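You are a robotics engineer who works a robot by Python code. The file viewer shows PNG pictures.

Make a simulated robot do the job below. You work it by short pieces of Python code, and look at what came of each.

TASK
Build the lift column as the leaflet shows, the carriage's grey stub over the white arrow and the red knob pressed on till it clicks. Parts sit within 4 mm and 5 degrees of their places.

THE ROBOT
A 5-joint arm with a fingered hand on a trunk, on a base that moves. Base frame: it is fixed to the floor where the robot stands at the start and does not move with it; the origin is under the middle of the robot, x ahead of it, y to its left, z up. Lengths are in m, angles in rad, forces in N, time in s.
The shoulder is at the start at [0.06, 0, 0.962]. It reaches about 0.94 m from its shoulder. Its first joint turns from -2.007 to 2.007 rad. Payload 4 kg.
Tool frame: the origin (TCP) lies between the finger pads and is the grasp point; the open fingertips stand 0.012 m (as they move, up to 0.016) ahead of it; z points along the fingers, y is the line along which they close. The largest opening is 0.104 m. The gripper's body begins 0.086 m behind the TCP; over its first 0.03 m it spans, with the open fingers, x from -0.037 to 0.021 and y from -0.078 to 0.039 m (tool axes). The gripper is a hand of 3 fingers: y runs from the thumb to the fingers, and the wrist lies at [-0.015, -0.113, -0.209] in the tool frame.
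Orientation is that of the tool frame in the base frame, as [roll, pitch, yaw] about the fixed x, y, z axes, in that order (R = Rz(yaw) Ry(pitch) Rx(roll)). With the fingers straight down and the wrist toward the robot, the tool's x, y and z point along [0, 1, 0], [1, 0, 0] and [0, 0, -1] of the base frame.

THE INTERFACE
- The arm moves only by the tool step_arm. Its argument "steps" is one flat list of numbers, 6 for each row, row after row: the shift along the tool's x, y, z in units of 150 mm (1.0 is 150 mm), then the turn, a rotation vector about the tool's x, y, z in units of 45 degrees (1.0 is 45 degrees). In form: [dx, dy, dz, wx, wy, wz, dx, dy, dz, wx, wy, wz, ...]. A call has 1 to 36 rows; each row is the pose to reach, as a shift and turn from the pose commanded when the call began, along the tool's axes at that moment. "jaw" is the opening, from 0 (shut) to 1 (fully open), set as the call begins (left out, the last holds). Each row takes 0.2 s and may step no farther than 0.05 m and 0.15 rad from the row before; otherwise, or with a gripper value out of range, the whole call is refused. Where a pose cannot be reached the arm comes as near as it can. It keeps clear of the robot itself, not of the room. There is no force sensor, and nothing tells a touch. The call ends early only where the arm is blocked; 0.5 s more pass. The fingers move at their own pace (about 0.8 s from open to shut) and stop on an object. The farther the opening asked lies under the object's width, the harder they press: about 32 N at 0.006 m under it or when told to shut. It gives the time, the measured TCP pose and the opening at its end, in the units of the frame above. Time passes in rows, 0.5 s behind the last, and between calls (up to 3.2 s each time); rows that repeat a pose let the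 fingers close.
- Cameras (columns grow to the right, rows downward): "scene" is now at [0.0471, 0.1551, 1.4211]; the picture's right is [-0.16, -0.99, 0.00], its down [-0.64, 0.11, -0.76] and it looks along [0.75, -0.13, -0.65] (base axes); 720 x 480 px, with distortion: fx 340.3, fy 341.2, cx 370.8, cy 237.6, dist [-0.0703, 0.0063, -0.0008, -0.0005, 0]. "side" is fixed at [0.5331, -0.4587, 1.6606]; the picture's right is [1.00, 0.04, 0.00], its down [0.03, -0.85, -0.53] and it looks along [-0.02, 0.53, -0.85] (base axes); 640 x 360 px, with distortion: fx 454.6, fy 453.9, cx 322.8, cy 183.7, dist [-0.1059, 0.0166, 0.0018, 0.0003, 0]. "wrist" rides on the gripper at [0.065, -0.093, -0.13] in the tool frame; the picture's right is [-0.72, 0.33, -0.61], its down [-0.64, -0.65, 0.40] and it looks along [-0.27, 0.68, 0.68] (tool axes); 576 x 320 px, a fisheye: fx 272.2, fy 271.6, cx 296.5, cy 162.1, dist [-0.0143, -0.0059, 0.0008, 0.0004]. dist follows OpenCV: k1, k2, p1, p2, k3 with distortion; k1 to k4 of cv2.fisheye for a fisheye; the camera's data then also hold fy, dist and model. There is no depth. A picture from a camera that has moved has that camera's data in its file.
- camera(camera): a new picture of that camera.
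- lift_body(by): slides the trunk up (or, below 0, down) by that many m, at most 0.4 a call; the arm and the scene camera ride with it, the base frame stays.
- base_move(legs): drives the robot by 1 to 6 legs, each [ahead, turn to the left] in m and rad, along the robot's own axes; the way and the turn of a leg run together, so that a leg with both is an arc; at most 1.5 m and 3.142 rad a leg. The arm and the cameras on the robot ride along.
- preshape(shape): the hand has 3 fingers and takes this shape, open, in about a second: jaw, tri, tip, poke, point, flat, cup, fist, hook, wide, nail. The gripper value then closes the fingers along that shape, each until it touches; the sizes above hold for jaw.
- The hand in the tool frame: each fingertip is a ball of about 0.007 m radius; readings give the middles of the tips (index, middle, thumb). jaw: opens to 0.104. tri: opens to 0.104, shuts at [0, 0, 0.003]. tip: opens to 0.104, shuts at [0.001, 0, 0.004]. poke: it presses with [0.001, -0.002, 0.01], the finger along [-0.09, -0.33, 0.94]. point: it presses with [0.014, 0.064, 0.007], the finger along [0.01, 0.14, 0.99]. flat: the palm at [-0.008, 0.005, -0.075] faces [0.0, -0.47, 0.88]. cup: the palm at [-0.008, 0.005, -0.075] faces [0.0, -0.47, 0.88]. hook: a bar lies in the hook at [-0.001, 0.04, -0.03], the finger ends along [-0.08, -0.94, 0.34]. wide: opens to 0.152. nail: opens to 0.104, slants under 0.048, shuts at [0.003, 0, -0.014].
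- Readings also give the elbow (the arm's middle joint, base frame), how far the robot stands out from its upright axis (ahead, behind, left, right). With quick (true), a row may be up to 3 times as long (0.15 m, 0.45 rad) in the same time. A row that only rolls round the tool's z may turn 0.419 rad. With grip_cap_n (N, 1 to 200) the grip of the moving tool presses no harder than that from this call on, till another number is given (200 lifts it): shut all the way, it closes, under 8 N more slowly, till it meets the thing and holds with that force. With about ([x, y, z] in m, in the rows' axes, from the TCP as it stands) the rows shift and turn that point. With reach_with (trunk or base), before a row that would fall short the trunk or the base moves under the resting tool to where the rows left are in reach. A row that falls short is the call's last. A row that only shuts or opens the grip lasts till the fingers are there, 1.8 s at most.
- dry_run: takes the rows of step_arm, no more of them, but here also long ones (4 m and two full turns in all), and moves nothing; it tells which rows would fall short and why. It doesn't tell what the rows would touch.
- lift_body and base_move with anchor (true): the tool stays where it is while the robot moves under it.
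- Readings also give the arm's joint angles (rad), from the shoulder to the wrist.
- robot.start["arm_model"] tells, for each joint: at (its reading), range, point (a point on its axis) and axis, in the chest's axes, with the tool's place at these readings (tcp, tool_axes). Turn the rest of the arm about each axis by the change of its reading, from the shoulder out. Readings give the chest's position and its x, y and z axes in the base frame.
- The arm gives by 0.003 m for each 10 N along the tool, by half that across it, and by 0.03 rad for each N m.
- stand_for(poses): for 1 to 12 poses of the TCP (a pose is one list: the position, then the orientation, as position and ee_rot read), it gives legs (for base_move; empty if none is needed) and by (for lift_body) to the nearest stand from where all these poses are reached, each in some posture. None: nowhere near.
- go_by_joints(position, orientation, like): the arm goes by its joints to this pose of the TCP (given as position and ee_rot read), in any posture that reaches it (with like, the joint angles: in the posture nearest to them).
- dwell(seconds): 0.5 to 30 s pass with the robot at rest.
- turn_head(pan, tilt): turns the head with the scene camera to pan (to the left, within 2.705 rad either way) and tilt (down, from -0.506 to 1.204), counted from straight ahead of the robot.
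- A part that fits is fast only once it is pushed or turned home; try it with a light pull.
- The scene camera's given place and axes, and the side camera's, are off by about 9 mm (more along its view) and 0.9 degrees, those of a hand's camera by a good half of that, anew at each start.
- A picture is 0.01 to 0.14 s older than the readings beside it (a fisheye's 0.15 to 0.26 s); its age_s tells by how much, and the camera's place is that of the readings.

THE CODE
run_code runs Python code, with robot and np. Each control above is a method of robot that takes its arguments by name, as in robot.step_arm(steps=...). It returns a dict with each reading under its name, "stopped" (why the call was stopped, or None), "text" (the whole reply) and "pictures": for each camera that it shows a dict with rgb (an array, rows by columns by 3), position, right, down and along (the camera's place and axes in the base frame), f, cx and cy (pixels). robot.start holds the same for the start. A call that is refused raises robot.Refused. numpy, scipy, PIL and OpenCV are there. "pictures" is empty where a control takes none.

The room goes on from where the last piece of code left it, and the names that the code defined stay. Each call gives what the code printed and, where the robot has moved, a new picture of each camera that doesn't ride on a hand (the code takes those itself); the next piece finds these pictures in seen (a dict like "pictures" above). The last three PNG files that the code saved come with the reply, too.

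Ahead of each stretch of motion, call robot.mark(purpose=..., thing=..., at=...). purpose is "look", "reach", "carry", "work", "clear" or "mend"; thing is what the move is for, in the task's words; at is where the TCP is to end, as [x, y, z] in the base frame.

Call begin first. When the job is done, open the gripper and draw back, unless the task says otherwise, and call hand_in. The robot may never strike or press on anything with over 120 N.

Request:
begin()

```text
The code runs in /workdir/runs/start0.
clock: 0.0
position: [0.581, -0.3426, 1.0208]
ee_rot: [3.142, 0.002, 0.971]
width: 0.1038
shape: jaw
fingertips: [[0.0063, 0.0577, 0.0031], [-0.0113, 0.0596, 0.004], [-0.0007, -0.0595, 0.0019]]
joint angles: [0.604, 0.363, 0.0, 1.419, 0.0, 0.716, -0.003]
elbow: [0.1904, -0.0896, 1.265]
trunk travel left (down, up): [-0.475, 0.515]
robot x, y, heading: [-0.0013, 0.0, 0.003]
stands out: [0.645, 0.286, 0.326, 0.401]
chest position: [-0.0002, 0.0, 0.9616]
chest axes: [[1.0, 0.0, 0.0], [0.0, 1.0, 0.0], [0.0, 0.0, 1.0]]
head pan, tilt: [-0.166, 0.703]
at 0 s; pictures: scene, side
```

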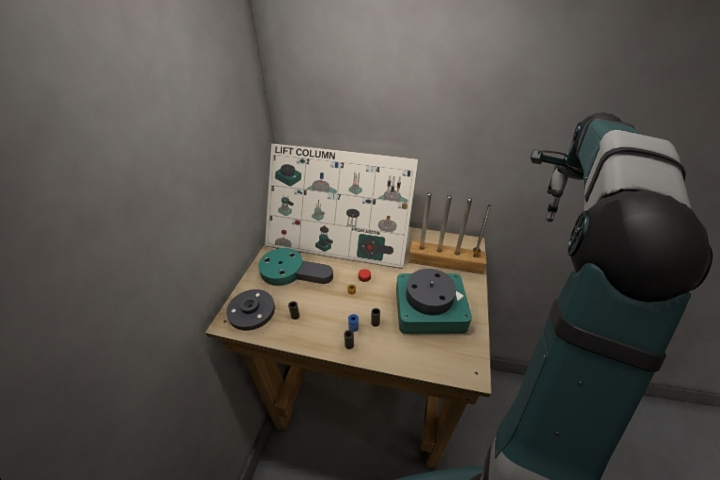

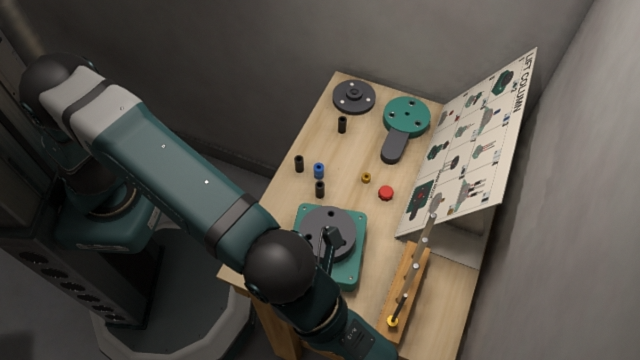

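```python
import cv2, json
from PIL import Image
s=robot.start
print(s.keys())
print(s['text'])
print(s['arm_model'])
for k,p in s['pictures'].items():
    print(k,{a:b for a,b in p.items() if a!='rgb'})
def crop(p,x0,y0,x1,y1,sc,name):
    im=p['rgb'] if isinstance(p,dict) else p
    im=cv2.resize(im[y0:y1,x0:x1],None,fx=sc,fy=sc,interpolation=cv2.INTER_CUBIC)
    Image.fromarray(im).save(name)
crop(s['pictures']['scene'],255,135,430,275,7,'a.png')
crop(s['pictures']['scene'],195,180,505,400,4,'b.png')
crop(s['pictures']['side'],260,30,560,350,4,'c.png')
```

```text
dict_keys(['stopped', 'text', 'clock', 'position', 'ee_rot', 'width', 'shape', 'fingertips', 'joint angles', 'elbow', 'trunk travel left (down, up)', 'robot x, y, heading', 'stands out', 'chest position', 'chest axes', 'head pan, tilt', 'pictures', 'arm_model'])
clock: 0.0
position: [0.581, -0.3426, 1.0208]
ee_rot: [3.142, 0.002, 0.971]
width: 0.1038
shape: jaw
fingertips: [[0.0063, 0.0577, 0.0031], [-0.0113, 0.0596, 0.004], [-0.0007, -0.0595, 0.0019]]
joint angles: [0.604, 0.363, 0.0, 1.419, 0.0, 0.716, -0.003]
elbow: [0.1904, -0.0896, 1.265]
trunk travel left (down, up): [-0.475, 0.515]
robot x, y, heading: [-0.0013, 0.0, 0.003]
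stands out: [0.645, 0.286, 0.326, 0.401]
chest position: [-0.0002, 0.0, 0.9616]
chest axes: [[1.0, 0.0, 0.0], [0.0, 1.0, 0.0], [0.0, 0.0, 1.0]]
head pan, tilt: [-0.166, 0.703]
{'at': [0.60353, 0.3625, 0.0, 1.41808, 0.0, 0.71506, -0.00279], 'range': [[-1.95477, 1.95477], [-0.31416, 2.70526], [0.0, 0.0], [0.03491, 2.56563], [0.0, 0.0], [-2.00713, 2.00713], [-3.00197, 3.00197]], 'point': [[0.06, 0.0, -0.0999], [0.06, 0.0, 0.0001], [0.0897, -0.0205, 0.0953], [0.1878, -0.0881, 0.3041], [0.2856, -0.1555, 0.3171], [0.4798, -0.2894, 0.2668], [0.5145, -0.3133, 0.2109]], 'axis': [[0.0, 0.0, -1.0], [0.5675, 0.8234, 0.0], [0.0, 0.0, 0.0], [0.5675, 0.8234, 0.0], [0.0, 0.0, 0.0], [0.5675, 0.8234, 0.0], [0.4956, -0.3416, -0.7986]], 'slides': [False, False, False, False, False, False, False], 'tcp': [0.5818, -0.3414, 0.0576], 'tool_axes': [[0.5657, 0.8246, -0.0017], [0.8246, -0.5657, 0.0001], [-0.0008, -0.0015, -1.0]]}
scene {'position': array([0.0471, 0.1551, 1.4211]), 'right': array([-0.1649, -0.9863,  0.    ]), 'down': array([-0.6378,  0.1066, -0.7628]), 'along': array([ 0.7523, -0.1258, -0.6467]), 'f': 340.3, 'cx': 370.8, 'cy': 237.6, 'fy': 341.2, 'dist': array([-0.0703,  0.0063, -0.0008, -0.0005,  0.    ]), 'model': 'radial', 'age_s': 0.032}
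wrist {'position': array([ 0.5409, -0.2348,  1.1486]), 'right': array([-0.1374, -0.7761,  0.6154]), 'down': array([-0.9018, -0.1589, -0.4019]), 'along': array([ 0.4097, -0.6102, -0.6781]), 'f': 272.2, 'cx': 296.5, 'cy': 162.1, 'fy': 271.6, 'dist': array([-0.0143, -0.0059,  0.0008,  0.0004]), 'model': 'fisheye', 'age_s': 0.177}
side {'position': array([ 0.5331, -0.4587,  1.6606]), 'right': array([0.9992, 0.0404, 0.    ]), 'down': array([ 0.0343, -0.848 , -0.5289]), 'along': array([-0.0214,  0.5285, -0.8487]), 'f': 454.6, 'cx': 322.8, 'cy': 183.7, 'fy': 453.9, 'dist': array([-0.1059,  0.0166,  0.0018,  0.0003,  0.    ]), 'model': 'radial', 'age_s': 0.014}
at 0 s; pictures: a.png, b.png, c.png
```

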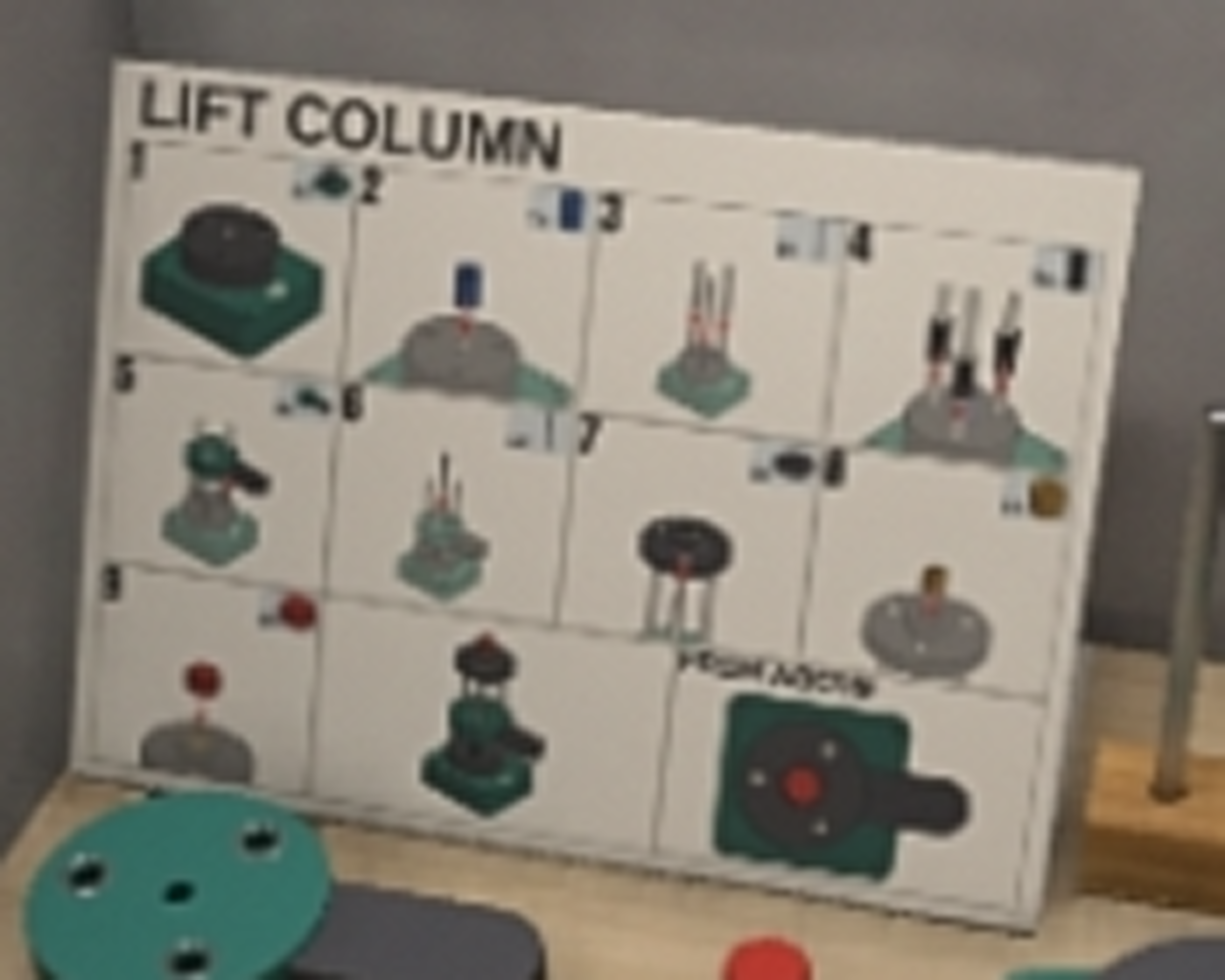

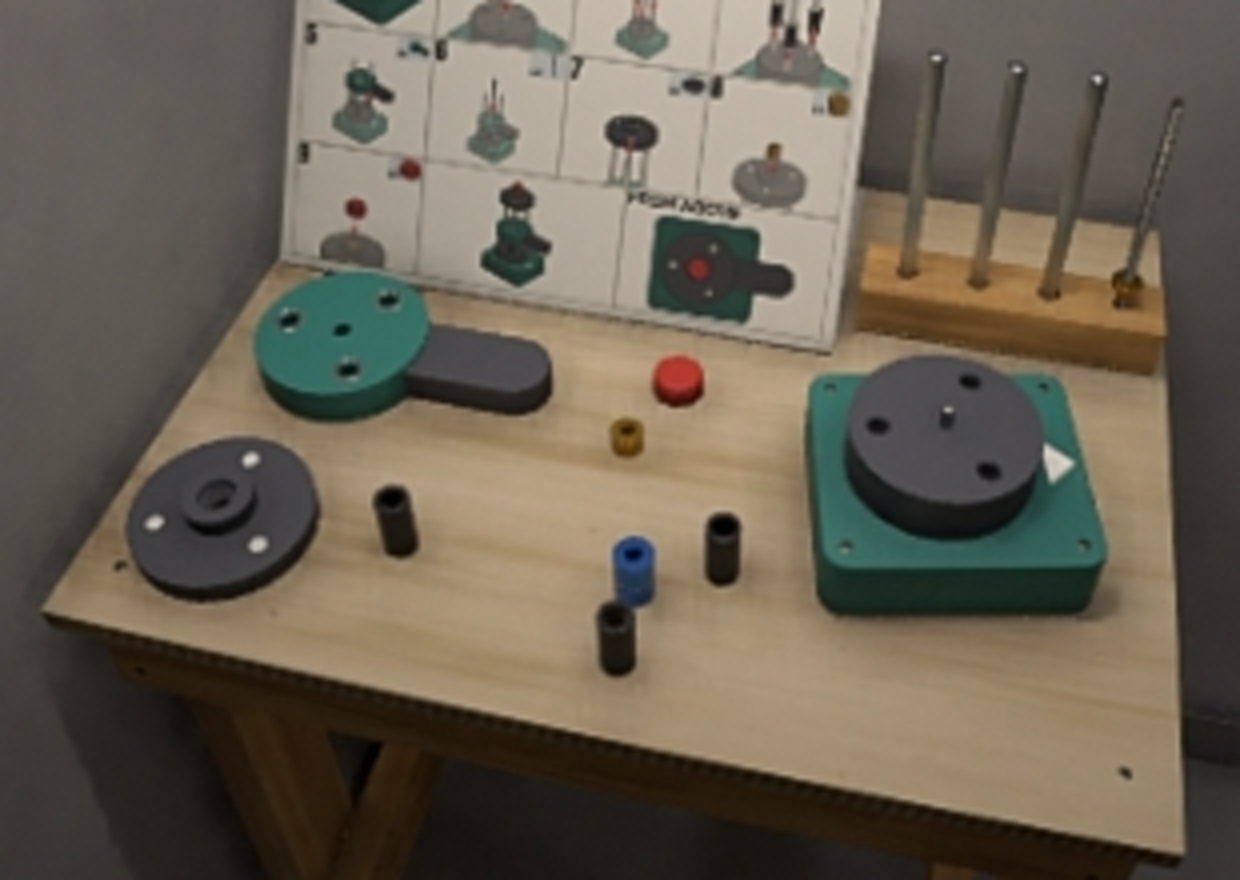

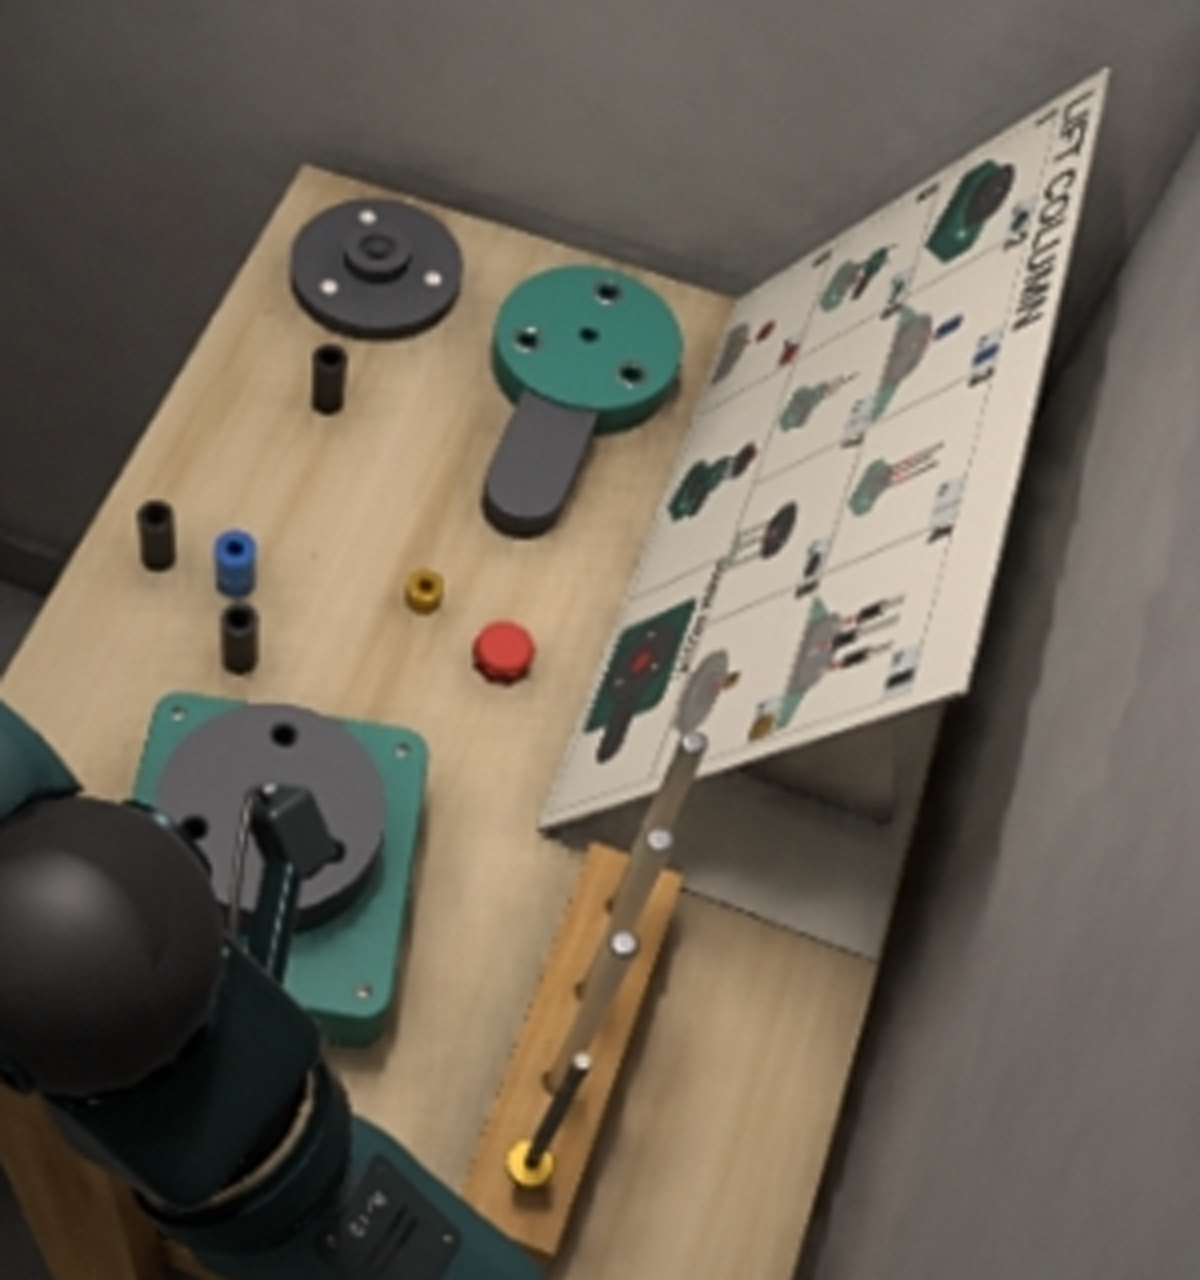

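```python
import time
from scipy.spatial.transform import Rotation as Rot
from scipy.optimize import least_squares
np.set_printoptions(precision=4,suppress=True,linewidth=160)
def camR(p):
    R=np.array([p['right'],p['down'],p['along']]).T
    u,_,vt=np.linalg.svd(R); return u@vt
def K(p): return np.array([[p['f'],0,p['cx']],[0,p['fy'],p['cy']],[0,0,1.]])
def projc(p,Xc):
    Xc=np.atleast_2d(Xc); d=p['dist']
    if p['model']=='fisheye':
        r=np.hypot(Xc[:,0],Xc[:,1]); th=np.arctan2(r,Xc[:,2])
        td=th*(1+d[0]*th**2+d[1]*th**4+d[2]*th**6+d[3]*th**8)
        x=Xc[:,0]/np.maximum(r,1e-12)*td; y=Xc[:,1]/np.maximum(r,1e-12)*td
    else:
        a=Xc[:,0]/Xc[:,2]; b=Xc[:,1]/Xc[:,2]; r2=a*a+b*b
        k=1+d[0]*r2+d[1]*r2**2+d[4]*r2**3
        x=a*k+2*d[2]*a*b+d[3]*(r2+2*a*a); y=b*k+d[2]*(r2+2*b*b)+2*d[3]*a*b
    return np.c_[p['f']*x+p['cx'],p['fy']*y+p['cy']]
def proj(p,X):
    return projc(p,(np.atleast_2d(X)-p['position'])@camR(p))
def rayc(p,uv):
    uv=np.array(uv,float).reshape(-1,1,2)
    if p['model']=='fisheye':
        d=p['dist'];x=(uv[:,0,0]-p['cx'])/p['f'];y=(uv[:,0,1]-p['cy'])/p['fy'];td=np.hypot(x,y);th=td.copy()
        for _ in range(20): th=td/(1+d[0]*th**2+d[1]*th**4+d[2]*th**6+d[3]*th**8)
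        v=np.c_[x/td*np.sin(th),y/td*np.sin(th),np.cos(th)]
    else:
        n=cv2.undistortPointsIter(uv,K(p),p['dist'],None,None,(3,50,1e-10)).reshape(-1,2)
        v=np.c_[n,np.ones(len(n))]
    return v/np.linalg.norm(v,axis=1)[:,None]
def ray(p,uv): return (rayc(p,uv)@camR(p).T)[0]
def tri(obs):
    A=np.zeros((3,3));b=np.zeros(3)
    for p,uv in obs:
        d=ray(p,uv);M=np.eye(3)-np.outer(d,d);A+=M;b+=M@p['position']
    X=np.linalg.solve(A,b)
    return X,[np.round(proj(p,X)[0]-np.array(uv),1) for p,uv in obs]
def onz(p,uv,z):
    d=ray(p,uv);return p['position']+d*(z-p['position'][2])/d[2]
S0=s['pictures']['scene'];D0=s['pictures']['side'];W0=s['pictures']['wrist']
def cb(u,v): return (195+(u+.5)/4-.5,180+(v+.5)/4-.5)
def cc(u,v): return (260+(u+.5)/4-.5,30+(v+.5)/4-.5)
pts={'blue_top':((634,552),(235,547)),'sp1':((393,497),(329,355)),'sp2':((616,613),(155,513)),'sp3':((723,524),(239,615)),
'brass':((627,430),(424,585)),'knob':((679,374),(504,647)),'car_c':((342,329),(589,334)),'car_h1':((289,320),(608,291)),'car_h2':((388,299),(631,373)),'car_h3':((347,369),(526,339)),
'tp1':((154,522),(368,216)),'tp2':((250,460),(432,278)),'tp3':((258,544),(329,287)),'tpc':((217,493),(377,247)),
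'bh1':((877,425),(284,734)),'bh3':((989,470),(194,828)),'shaft':((947,411),(268,790)),
'bs1':((829,386),(402,750)),'bs2':((845,546),(177,713)),'bs3':((1043,386),(364,991)),
'rod1':((936,60),(694,742)),'rod2':((1017,68),(659,839)),'rod3':((1098,79),(623,943)),'screw':((1177,102),(582,1061)),'flange':((1127,287),(530,1165)),
'tabcorner':((45,610),(303,165)),'leafBR':((832,351),(541,829))}
for k,(a,b) in pts.items():
    X,e=tri([(S0,cb(*a)),(D0,cc(*b))]);print(k,X,e)
crop(W0,0,0,576,320,2,'a.png')
```

```text
blue_top [0.4999 0.1184 0.8079] [array([0.1, 0.1]), array([ 0.1, -0.1])]
sp1 [0.5494 0.2482 0.8222] [array([-0.5, -0.4]), array([-0.3,  0.5])]
sp2 [0.4544 0.1327 0.8193] [array([0.3, 0.3]), array([ 0.3, -0.3])]
sp3 [0.5045 0.0681 0.8159] [array([0.1, 0.1]), array([ 0.1, -0.1])]
brass [0.608  0.1103 0.7865] [array([-0.2, -0.1]), array([-0.1,  0.2])]
knob [0.6525 0.0715 0.7841] [array([-0.3, -0.3]), array([-0.3,  0.4])]
car_c [0.7094 0.2852 0.8053] [array([-0.7, -0.7]), array([-0.6,  0.9])]
car_h1 [0.7233 0.3203 0.8061] [array([-0.8, -0.8]), array([-0.6,  1.1])]
car_h2 [0.7333 0.2556 0.8051] [array([-0.6, -0.6]), array([-0.5,  0.8])]
car_h3 [0.6706 0.28   0.8058] [array([-0.5, -0.4]), array([-0.3,  0.6])]
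tp1 [0.5734 0.3888 0.7971] [array([-0.5, -0.5]), array([-0.3,  0.5])]
tp2 [0.6145 0.3381 0.7946] [array([-0.5, -0.5]), array([-0.3,  0.6])]
tp3 [0.5493 0.3278 0.7953] [array([-0.3, -0.3]), array([-0.2,  0.3])]
tpc [0.5788 0.3505 0.809 ] [array([-0.4, -0.4]), array([-0.2,  0.4])]
bh1 [ 0.5314 -0.0234  0.8503] [array([0.1, 0.1]), array([ 0.1, -0.1])]
bh3 [ 0.4897 -0.076   0.8491] [array([0.5, 0.4]), array([ 0.5, -0.5])]
shaft [ 0.5248 -0.0607  0.8618] [array([0.2, 0.1]), array([ 0.2, -0.2])]
bs1 [ 0.5935 -0.0129  0.8184] [array([0.2, 0.1]), array([ 0.2, -0.2])]
bs2 [0.4756 0.0052 0.8187] [array([0.7, 0.5]), array([ 0.6, -0.6])]
bs3 [ 0.5754 -0.1439  0.8135] [array([0.3, 0.2]), array([ 0.3, -0.3])]
rod1 [ 0.704  -0.092   0.9758] [array([-1.3, -1.2]), array([-1.6,  2. ])]
rod2 [ 0.6861 -0.1373  0.9761] [array([-1.1, -0.9]), array([-1.3,  1.6])]
rod3 [ 0.669  -0.1825  0.9743] [array([-0.9, -0.7]), array([-1.1,  1.3])]
screw [ 0.6522 -0.2281  0.9638] [array([-0.8, -0.5]), array([-1.,  1.])]
flange [ 0.652  -0.2287  0.8148] [array([-0.4, -0.3]), array([-0.5,  0.5])]
tabcorner [0.5297 0.4461 0.7854] [array([-0.5, -0.5]), array([-0.3,  0.5])]
leafBR [ 0.6704 -0.0346  0.7701] [array([-0.5, -0.4]), array([-0.5,  0.6])]
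at 0 s; pictures: a.png
```

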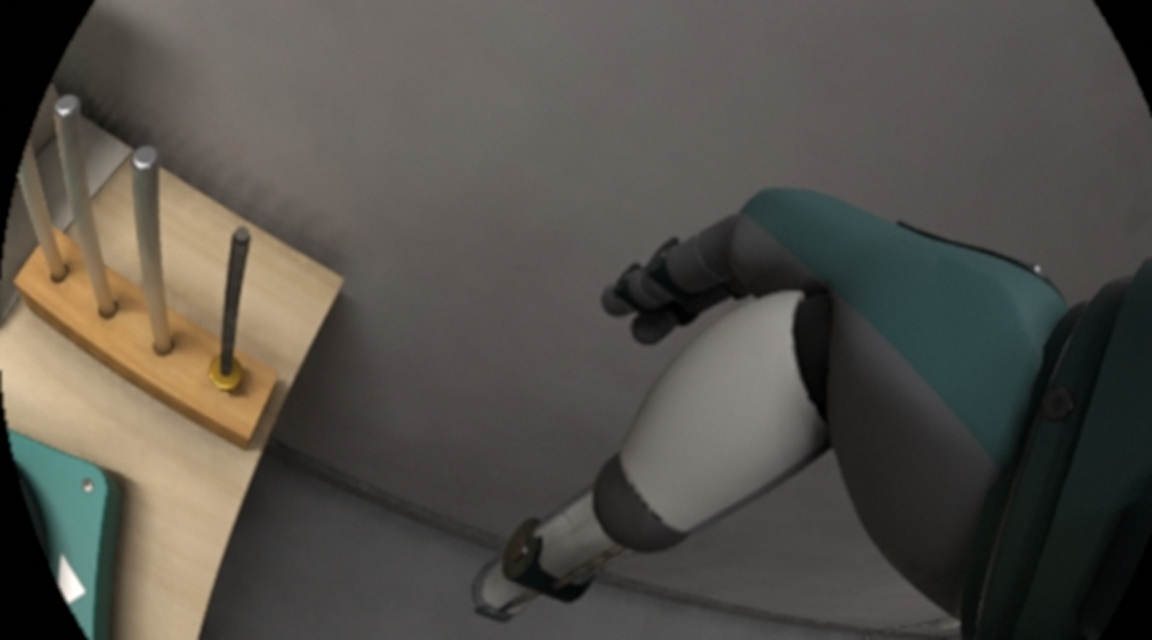

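```python
from scipy.interpolate import CubicSpline, PchipInterpolator
AM=s['arm_model']; JI=[0,1,3,5,6]
Q0=np.array(AM['at'])[JI]; PT=np.array(AM['point'])[JI]; AX=np.array(AM['axis'])[JI]; AX/=np.linalg.norm(AX,axis=1)[:,None]
RNG=np.array(AM['range'])[JI]
def orth(R):
    u,_,vt=np.linalg.svd(R); return u@vt
RT0=orth(np.array(AM['tool_axes']).T); PT0=np.array(AM['tcp'])
def rv(v): return Rot.from_rotvec(v).as_matrix()
def Rz(a): return rv([0,0,a])
CH=[np.array([0,0,0.9616]),0.0]   # chest position, heading
def fk(q,ch=None,full=False):
    ch=ch or CH
    R=np.eye(3);t=np.zeros(3);js=[]
    for i in range(5):
        js.append(R@PT[i]+t)
        Ri=rv(AX[i]*(q[i]-Q0[i])); t=t+R@(PT[i]-Ri@PT[i]); R=R@Ri
    C=Rz(ch[1])
    if full: return C@(R@PT0+t)+ch[0],C@R@RT0,[C@j+ch[0] for j in js]
    return C@(R@PT0+t)+ch[0],C@R@RT0
def ik(p,u,q0,ch=None):
    u=np.array(u,float);u/=np.linalg.norm(u)
    def f(q):
        P,R=fk(q,ch); return np.r_[P-p,0.3*(R@u-[0,0,1])]
    r=least_squares(f,q0,xtol=1e-12,ftol=1e-12)
    return r.x,np.abs(r.fun).max()
def upv(beta,gam=0):  # up vector in tool frame; beta: tilt about the closing line
    return np.array([np.sin(beta)*np.cos(gam),np.sin(gam),-np.cos(beta)*np.cos(gam)])
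class St: pass
st=St(); st.q=Q0.copy(); st.p,st.R=fk(Q0); st.u=upv(0); st.log=[]
def plan(way,vmax=0.035,wmax=0.11,acc=0.012,endv=0.0,nmin=2):
    # way: list of (p,u); smooth path through them from the commanded pose
    P=np.array([st.p]+[np.array(w[0],float) for w in way]); U=np.array([st.R.T@[0,0,1.]]+[np.array(w[1],float) for w in way])
    d=np.r_[0,np.cumsum(np.linalg.norm(np.diff(P,axis=0),axis=1)+0.15*np.linalg.norm(np.diff(U,axis=0),axis=1)+1e-6)]
    fp=PchipInterpolator(d,P);fu=PchipInterpolator(d,U)
    n=max(8,int(d[-1]/0.008)); ts=np.linspace(0,d[-1],n); q=st.q.copy();Ps=[];Rs=[];Qs=[]
    for t in ts:
        q,e=ik(fp(t),fu(t),q); assert e<1e-4,('ik',e,fp(t))
        a,b=fk(q);Ps.append(a);Rs.append(b);Qs.append(q)
    Qs=np.array(Qs)
    assert (Qs>RNG[:,0]).all() and (Qs<RNG[:,1]).all(),('range',Qs.min(0),Qs.max(0))
    L=np.r_[0,np.cumsum([max(np.linalg.norm(Ps[i+1]-Ps[i]),Rot.from_matrix(Rs[i].T@Rs[i+1]).magnitude()*vmax/wmax,1e-9) for i in range(n-1)])]
    N=nmin
    while True:
        k=np.arange(N); v=np.minimum(np.minimum((k+1)*acc,(N-k)*acc*0.7+endv),vmax)
        if v.sum()>=L[-1]: break
        N+=1
    sl=np.cumsum(v)/v.sum()*L[-1]; out=[]
    for x in sl:
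        t=np.interp(x,L,ts); q=np.array([np.interp(x,L,Qs[:,j]) for j in range(5)])
        q,e=ik(fp(t),fu(t),q); out.append((q,)+fk(q))
    return out
def rows(pl):
    return [float(x) for q,P,R in pl for x in np.r_[st.R.T@(P-st.p)/0.15,Rot.from_matrix(st.R.T@R).as_rotvec()/(np.pi/4)]]
def rdR(r): return Rot.from_euler('xyz',r['ee_rot']).as_matrix()
def report(r):
    q=np.array(r['joint angles'])[JI]; P,R=fk(q)
    print('t',r['clock'],'stopped',r['stopped'],'cmd',st.p,'read-cmd',np.array(r['position'])-st.p,'fk-cmd',P-st.p)
    print('   rot read-cmd',Rot.from_matrix(rdR(r)@st.R.T).as_rotvec(),'fk-cmd',Rot.from_matrix(R@st.R.T).as_rotvec(),'w',r['width'],'chest',r['chest position'],r['robot x, y, heading'])
    print('   tips',r['fingertips'])
def run(pl,**kw):
    assert len(pl)<=36
    r=robot.step_arm(steps=rows(pl),**kw)
    st.q,st.p,st.R=pl[-1]; st.r=r; st.log.append((st.p.copy(),st.R.copy(),{k:v for k,v in r.items() if k!='pictures'}))
    report(r); return r
V=upv(0)
pl=plan([([0.53,-0.22,1.015],V),([0.495,-0.07,0.975],V)])
print(len(pl)); print(robot.dry_run(steps=rows(pl))['text'])
# tolerance to a yaw that the five joints cannot give
for a in (0.01,0.03,0.06,0.12):
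    print(a,robot.dry_run(steps=[0,0,0,0,0,a/(np.pi/4)])['text'])
```

```text
11
every row is in reach
fingertips at the last pose, as now bent (base frame): [[0.553, -0.075, 0.972], [0.551, -0.092, 0.971], [0.437, -0.059, 0.973]]
0.01 every row is in reach
fingertips at the last pose, as now bent (base frame): [[0.633, -0.37, 1.017], [0.624, -0.384, 1.016], [0.533, -0.308, 1.018]]
0.03 every row is in reach
fingertips at the last pose, as now bent (base frame): [[0.632, -0.371, 1.017], [0.623, -0.385, 1.016], [0.534, -0.307, 1.018]]
0.06 every row is in reach
fingertips at the last pose, as now bent (base frame): [[0.631, -0.372, 1.017], [0.622, -0.386, 1.016], [0.535, -0.305, 1.018]]
0.12 would fall short: row 1 (row 1: the arm can't take that pose from this posture; short by 0.002 m and 0.087 rad; no clear posture reaches the last pose from here; it does with the base 0.1 m ahead and 0.0 to the left; with reach_with the robot looks for a place from which the rows are in reach)
fingertips at the last pose, as now bent (base frame): [[0.629, -0.375, 1.017], [0.619, -0.389, 1.016], [0.537, -0.302, 1.018]]
at 0 s; pictures: scene, side
```

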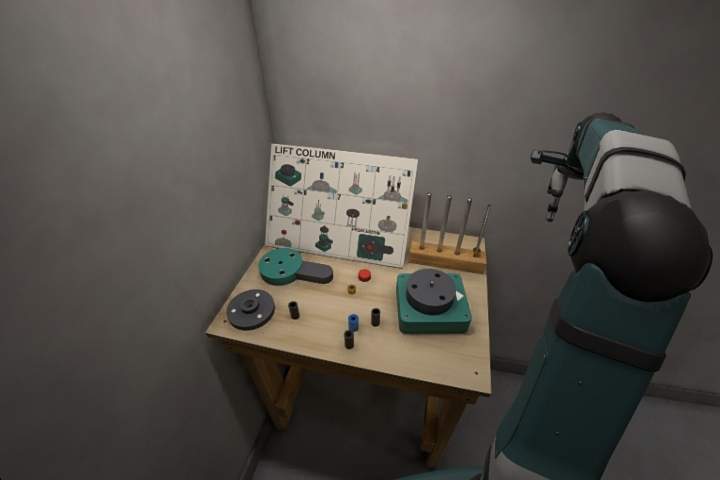

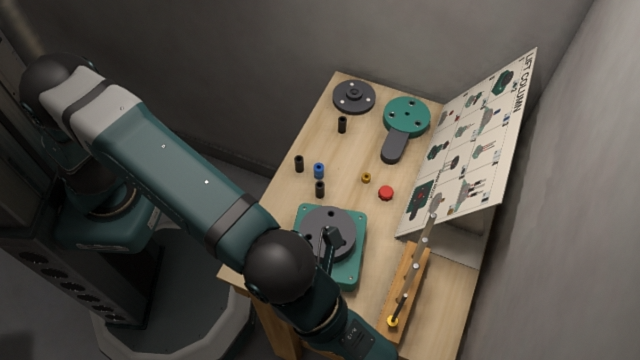

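```python
def snap(cam,n=4):
    ps=[];
    for i in range(n):
        r=robot.camera(camera=cam); ps.append(r['pictures'][cam])
    p=dict(ps[-1]); p['avg']=np.mean([q['rgb'].astype(np.float32) for q in ps],axis=0); p['rgb']=np.clip(p['avg']+.5,0,255).astype(np.uint8)
    p['cam']=cam; p['cmd']=(st.p.copy(),st.R.copy()); p['rd']={k:v for k,v in r.items() if k not in('pictures','text')}
    p['noise']=float(np.std(ps[0]['rgb'].astype(float)-ps[-1]['rgb']))
    return p
PIC={}
for c in('scene','side','wrist'):
    PIC[c+'0']=p=snap(c,6); print(c,p['noise'],p['position'],p['rd'])
def crop(p,x0,y0,x1,y1,sc,name,gam=1.0):
    im=p['rgb'] if isinstance(p,dict) else p
    im=cv2.resize(im[y0:y1,x0:x1],None,fx=sc,fy=sc,interpolation=cv2.INTER_CUBIC)
    if gam!=1: im=(255*(im/255.)**gam).astype(np.uint8)
    Image.fromarray(im).save(name)
crop(PIC['scene0'],390,180,500,340,7,'a.png',0.8)
crop(PIC['scene0'],520,110,640,230,8,'b.png',0.7)
```

```text
scene 1.0798055244552816 [0.0471 0.1551 1.4211] {'stopped': None, 'taken': ''}
side 1.1018270344080865 [ 0.5331 -0.4587  1.6606] {'stopped': None, 'taken': ''}
wrist 1.7138952396950746 [ 0.5409 -0.2348  1.1486] {'stopped': None, 'taken': ''}
at 0 s; pictures: a.png, b.png
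```

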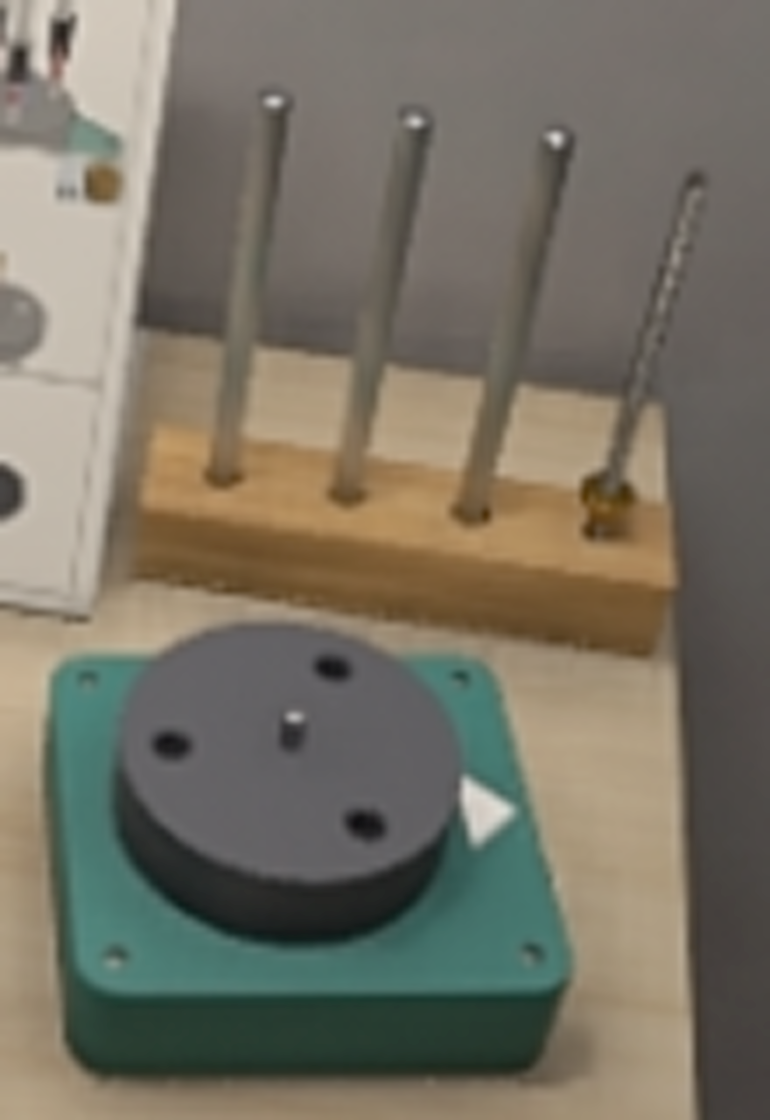

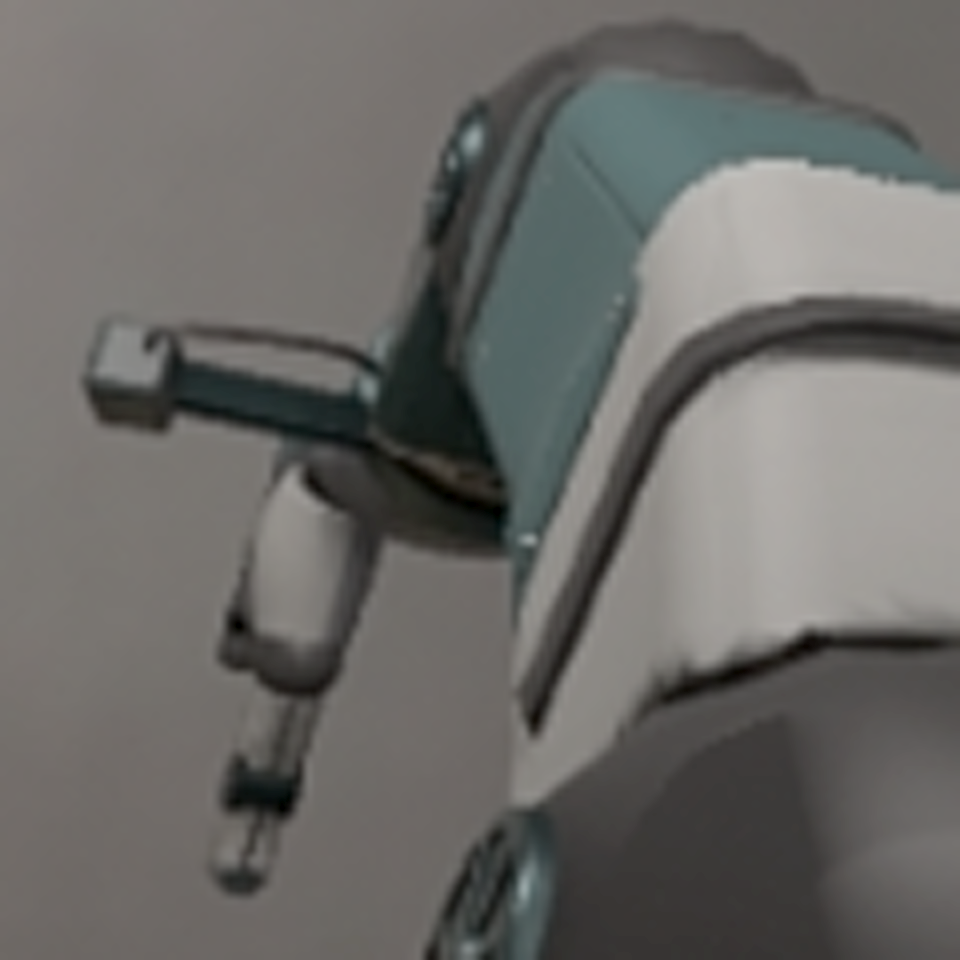

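```python
def snapall(tag,cams=('scene','side','wrist'),n=3):
    for c in cams:
        p=snap(c,n); p['rd']={k:v for k,v in st.r.items() if k not in('pictures','text')}; PIC[c+str(tag)]=p
for c in('scene','side','wrist'): PIC[c+'0']['rd']={k:v for k,v in s.items() if k not in('pictures','text','arm_model')}
robot.mark(purpose='reach',thing='blue coupler',at=[0.50,0.118,0.795])
pl=plan([([0.535,-0.22,1.01],V),([0.505,-0.06,0.945],V)])
r=run(pl,jaw=0.45)
snapall(1)
crop(PIC['wrist1'],0,0,576,320,2.5,'a.png')
```

```text
t 2.9 stopped None cmd [ 0.505 -0.06   0.945] read-cmd [ 0.     -0.0021  0.0012] fk-cmd [-0.0006 -0.0016  0.0006]
   rot read-cmd [-0.006   0.0004  0.001 ] fk-cmd [-0.0043 -0.0001  0.0024] w 0.0473 chest [-0.0004, 0.0001, 0.9616] [-0.0013, 0.0, 0.003]
   tips [[0.0062, 0.0301, 0.0042], [-0.0104, 0.0297, 0.0026], [0.0001, -0.0313, 0.0016]]
at 3 s; pictures: scene, side, a.png
```

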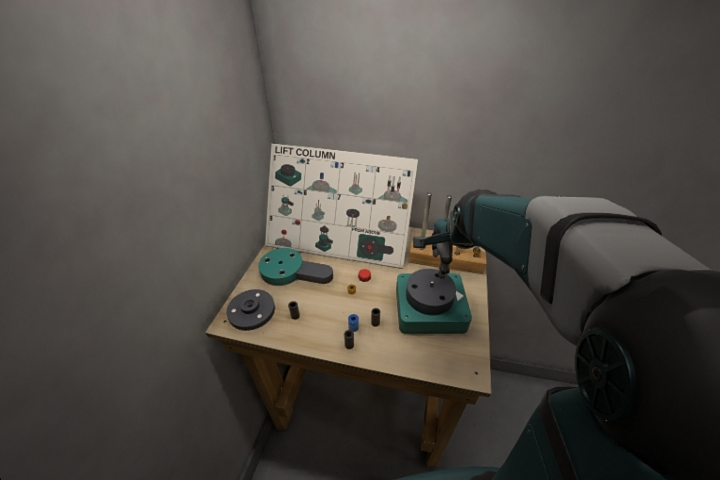

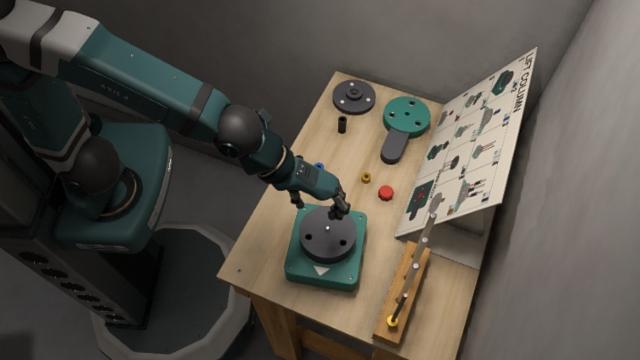

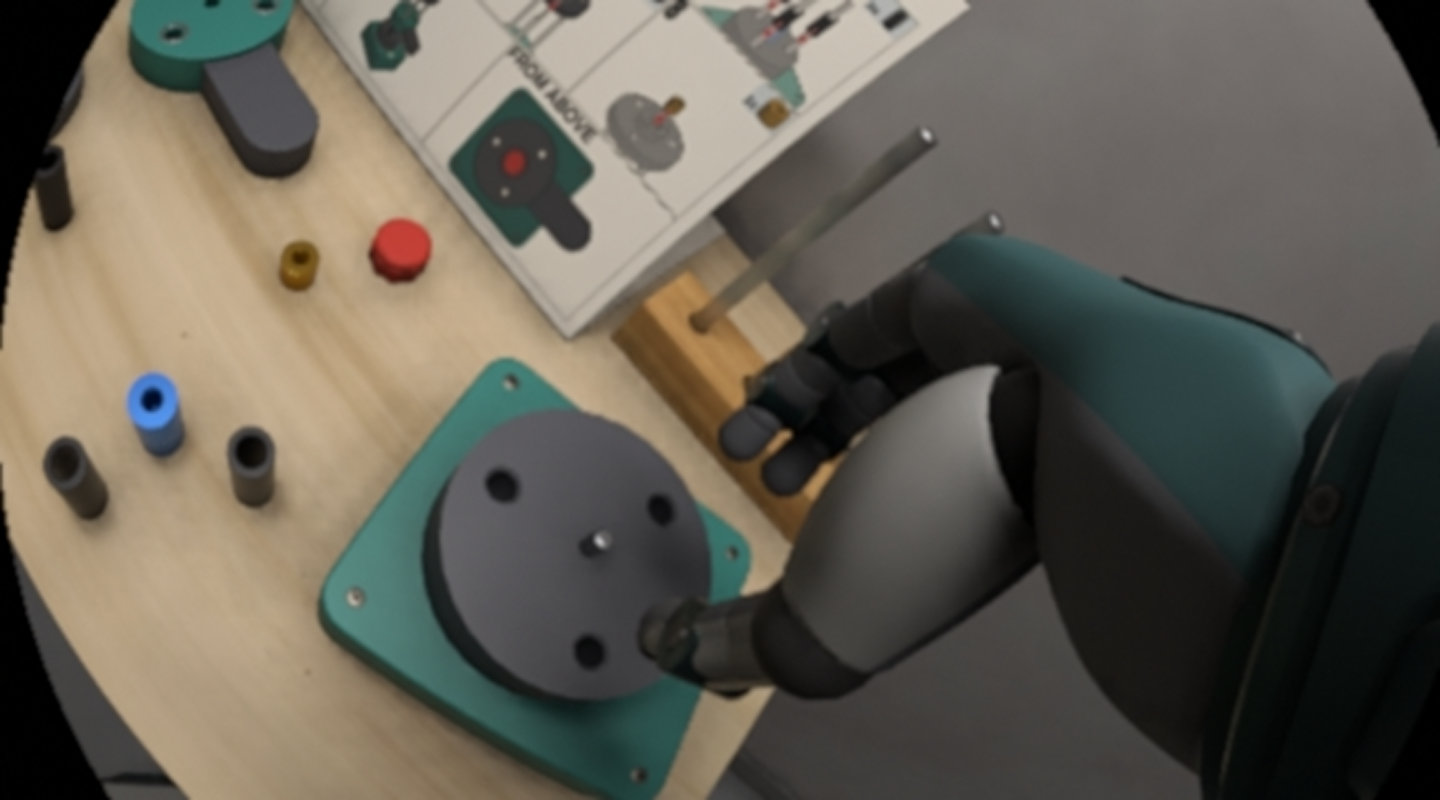

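```python
pl=plan([([0.50,0.07,0.905],V),([0.50,0.118,0.855],V)])
r=run(pl)
snapall(2)
crop(PIC['wrist2'],0,0,576,320,2.5,'a.png')
```

```text
t 5.2 stopped None cmd [0.5   0.118 0.855] read-cmd [-0.0006  0.0005 -0.0004] fk-cmd [-0.0003  0.0007 -0.0002]
   rot read-cmd [ 0.0052 -0.0004 -0.0026] fk-cmd [ 0.0033 -0.0011 -0.0027] w 0.0473 chest [-0.0003, 0.0001, 0.9616] [-0.0013, 0.0, 0.003]
   tips [[0.0062, 0.0301, 0.0042], [-0.0104, 0.0297, 0.0026], [0.0001, -0.0313, 0.0016]]
at 5 s; pictures: scene, side, a.png
```

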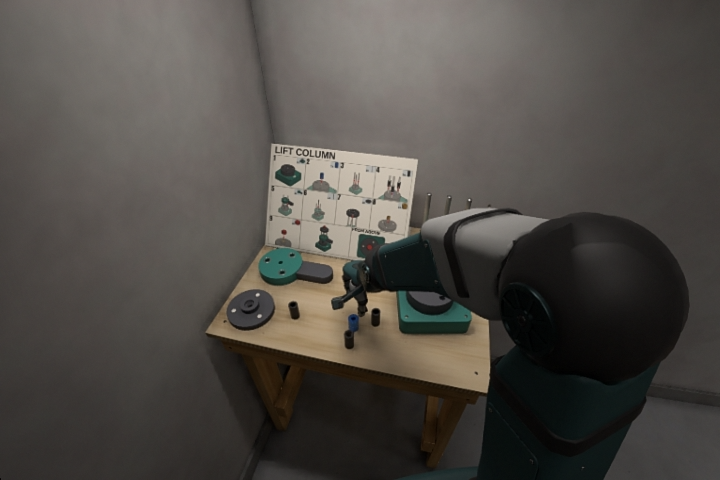

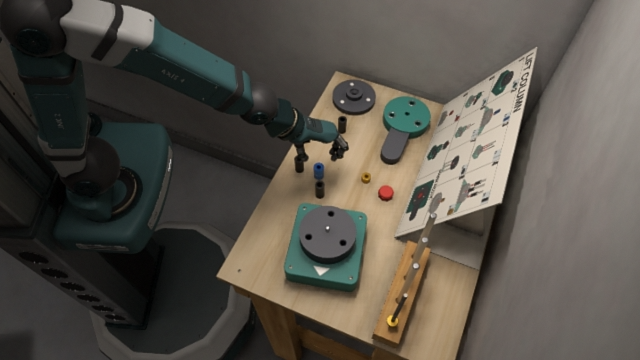

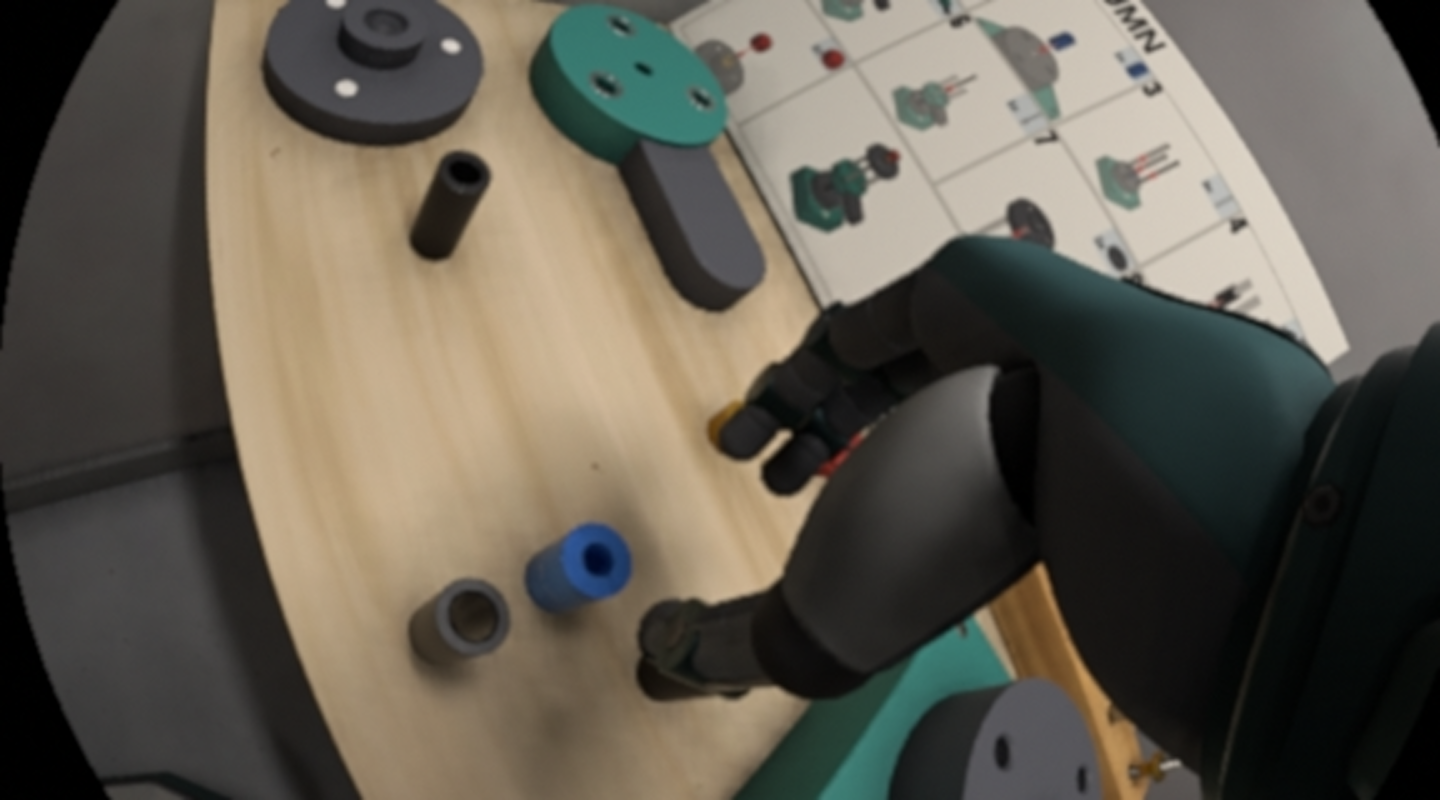

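```python
for k in('wrist0','wrist1','wrist2'):
    p=PIC[k]; rd=p['rd']; R=rdR(rd); P=np.array(rd['position'])
    q=np.array(rd['joint angles'])[JI]; P2,R2=fk(q)
    print(k,R.T@(p['position']-P),R2.T@(p['position']-P2)); print(R.T@camR(p)); print(R2.T@camR(p))
for k in('scene0','scene1','scene2'): print(PIC[k]['position'],PIC[k]['along'],PIC[k]['right'])
print(np.abs(PIC['scene0']['avg']-PIC['scene2']['avg'])[150:330,220:330].mean(), np.abs(PIC['side0']['avg']-PIC['side2']['avg'])[60:250,380:540].mean())
a=PIC['scene0']['avg'][140:330,220:335].mean(2);b=PIC['scene2']['avg'][140:330,220:335].mean(2);print(cv2.phaseCorrelate(a,b))
```

```text
wrist0 [ 0.0661 -0.094  -0.1279] [ 0.0648 -0.0939 -0.1302]
[[-0.7195 -0.6394 -0.2711]
 [ 0.3244 -0.6545  0.6829]
 [-0.6141  0.4034  0.6783]]
[[-0.7188 -0.6407 -0.27  ]
 [ 0.3246 -0.6526  0.6846]
 [-0.6148  0.4045  0.6771]]
wrist1 [ 0.0649 -0.094  -0.1276] [ 0.0649 -0.0933 -0.1281]
[[-0.7203 -0.6403 -0.2666]
 [ 0.327  -0.6525  0.6836]
 [-0.6117  0.4053  0.6794]]
[[-0.7197 -0.6401 -0.2687]
 [ 0.3261 -0.6534  0.6831]
 [-0.6129  0.404   0.6791]]
wrist2 [ 0.0649 -0.0925 -0.129 ] [ 0.0645 -0.0927 -0.129 ]
[[-0.7185 -0.6411 -0.2697]
 [ 0.3256 -0.6527  0.6841]
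 [-0.6146  0.4037  0.6777]]
[[-0.7197 -0.6404 -0.2683]
 [ 0.3258 -0.6527  0.684 ]
 [-0.6131  0.4049  0.6784]]
[0.0471 0.1551 1.4211] [ 0.7523 -0.1258 -0.6467] [-0.1649 -0.9863  0.    ]
[0.0468 0.1552 1.4211] [ 0.7525 -0.1258 -0.6465] [-0.1649 -0.9863  0.0001]
[0.0469 0.1552 1.4211] [ 0.7524 -0.1258 -0.6465] [-0.1649 -0.9863  0.0001]
0.77725315 0.7252467
((0.02514877799149673, -0.014437583712279434), 0.9407524118820826)
at 5 s; pictures: none, as the robot has not moved
```

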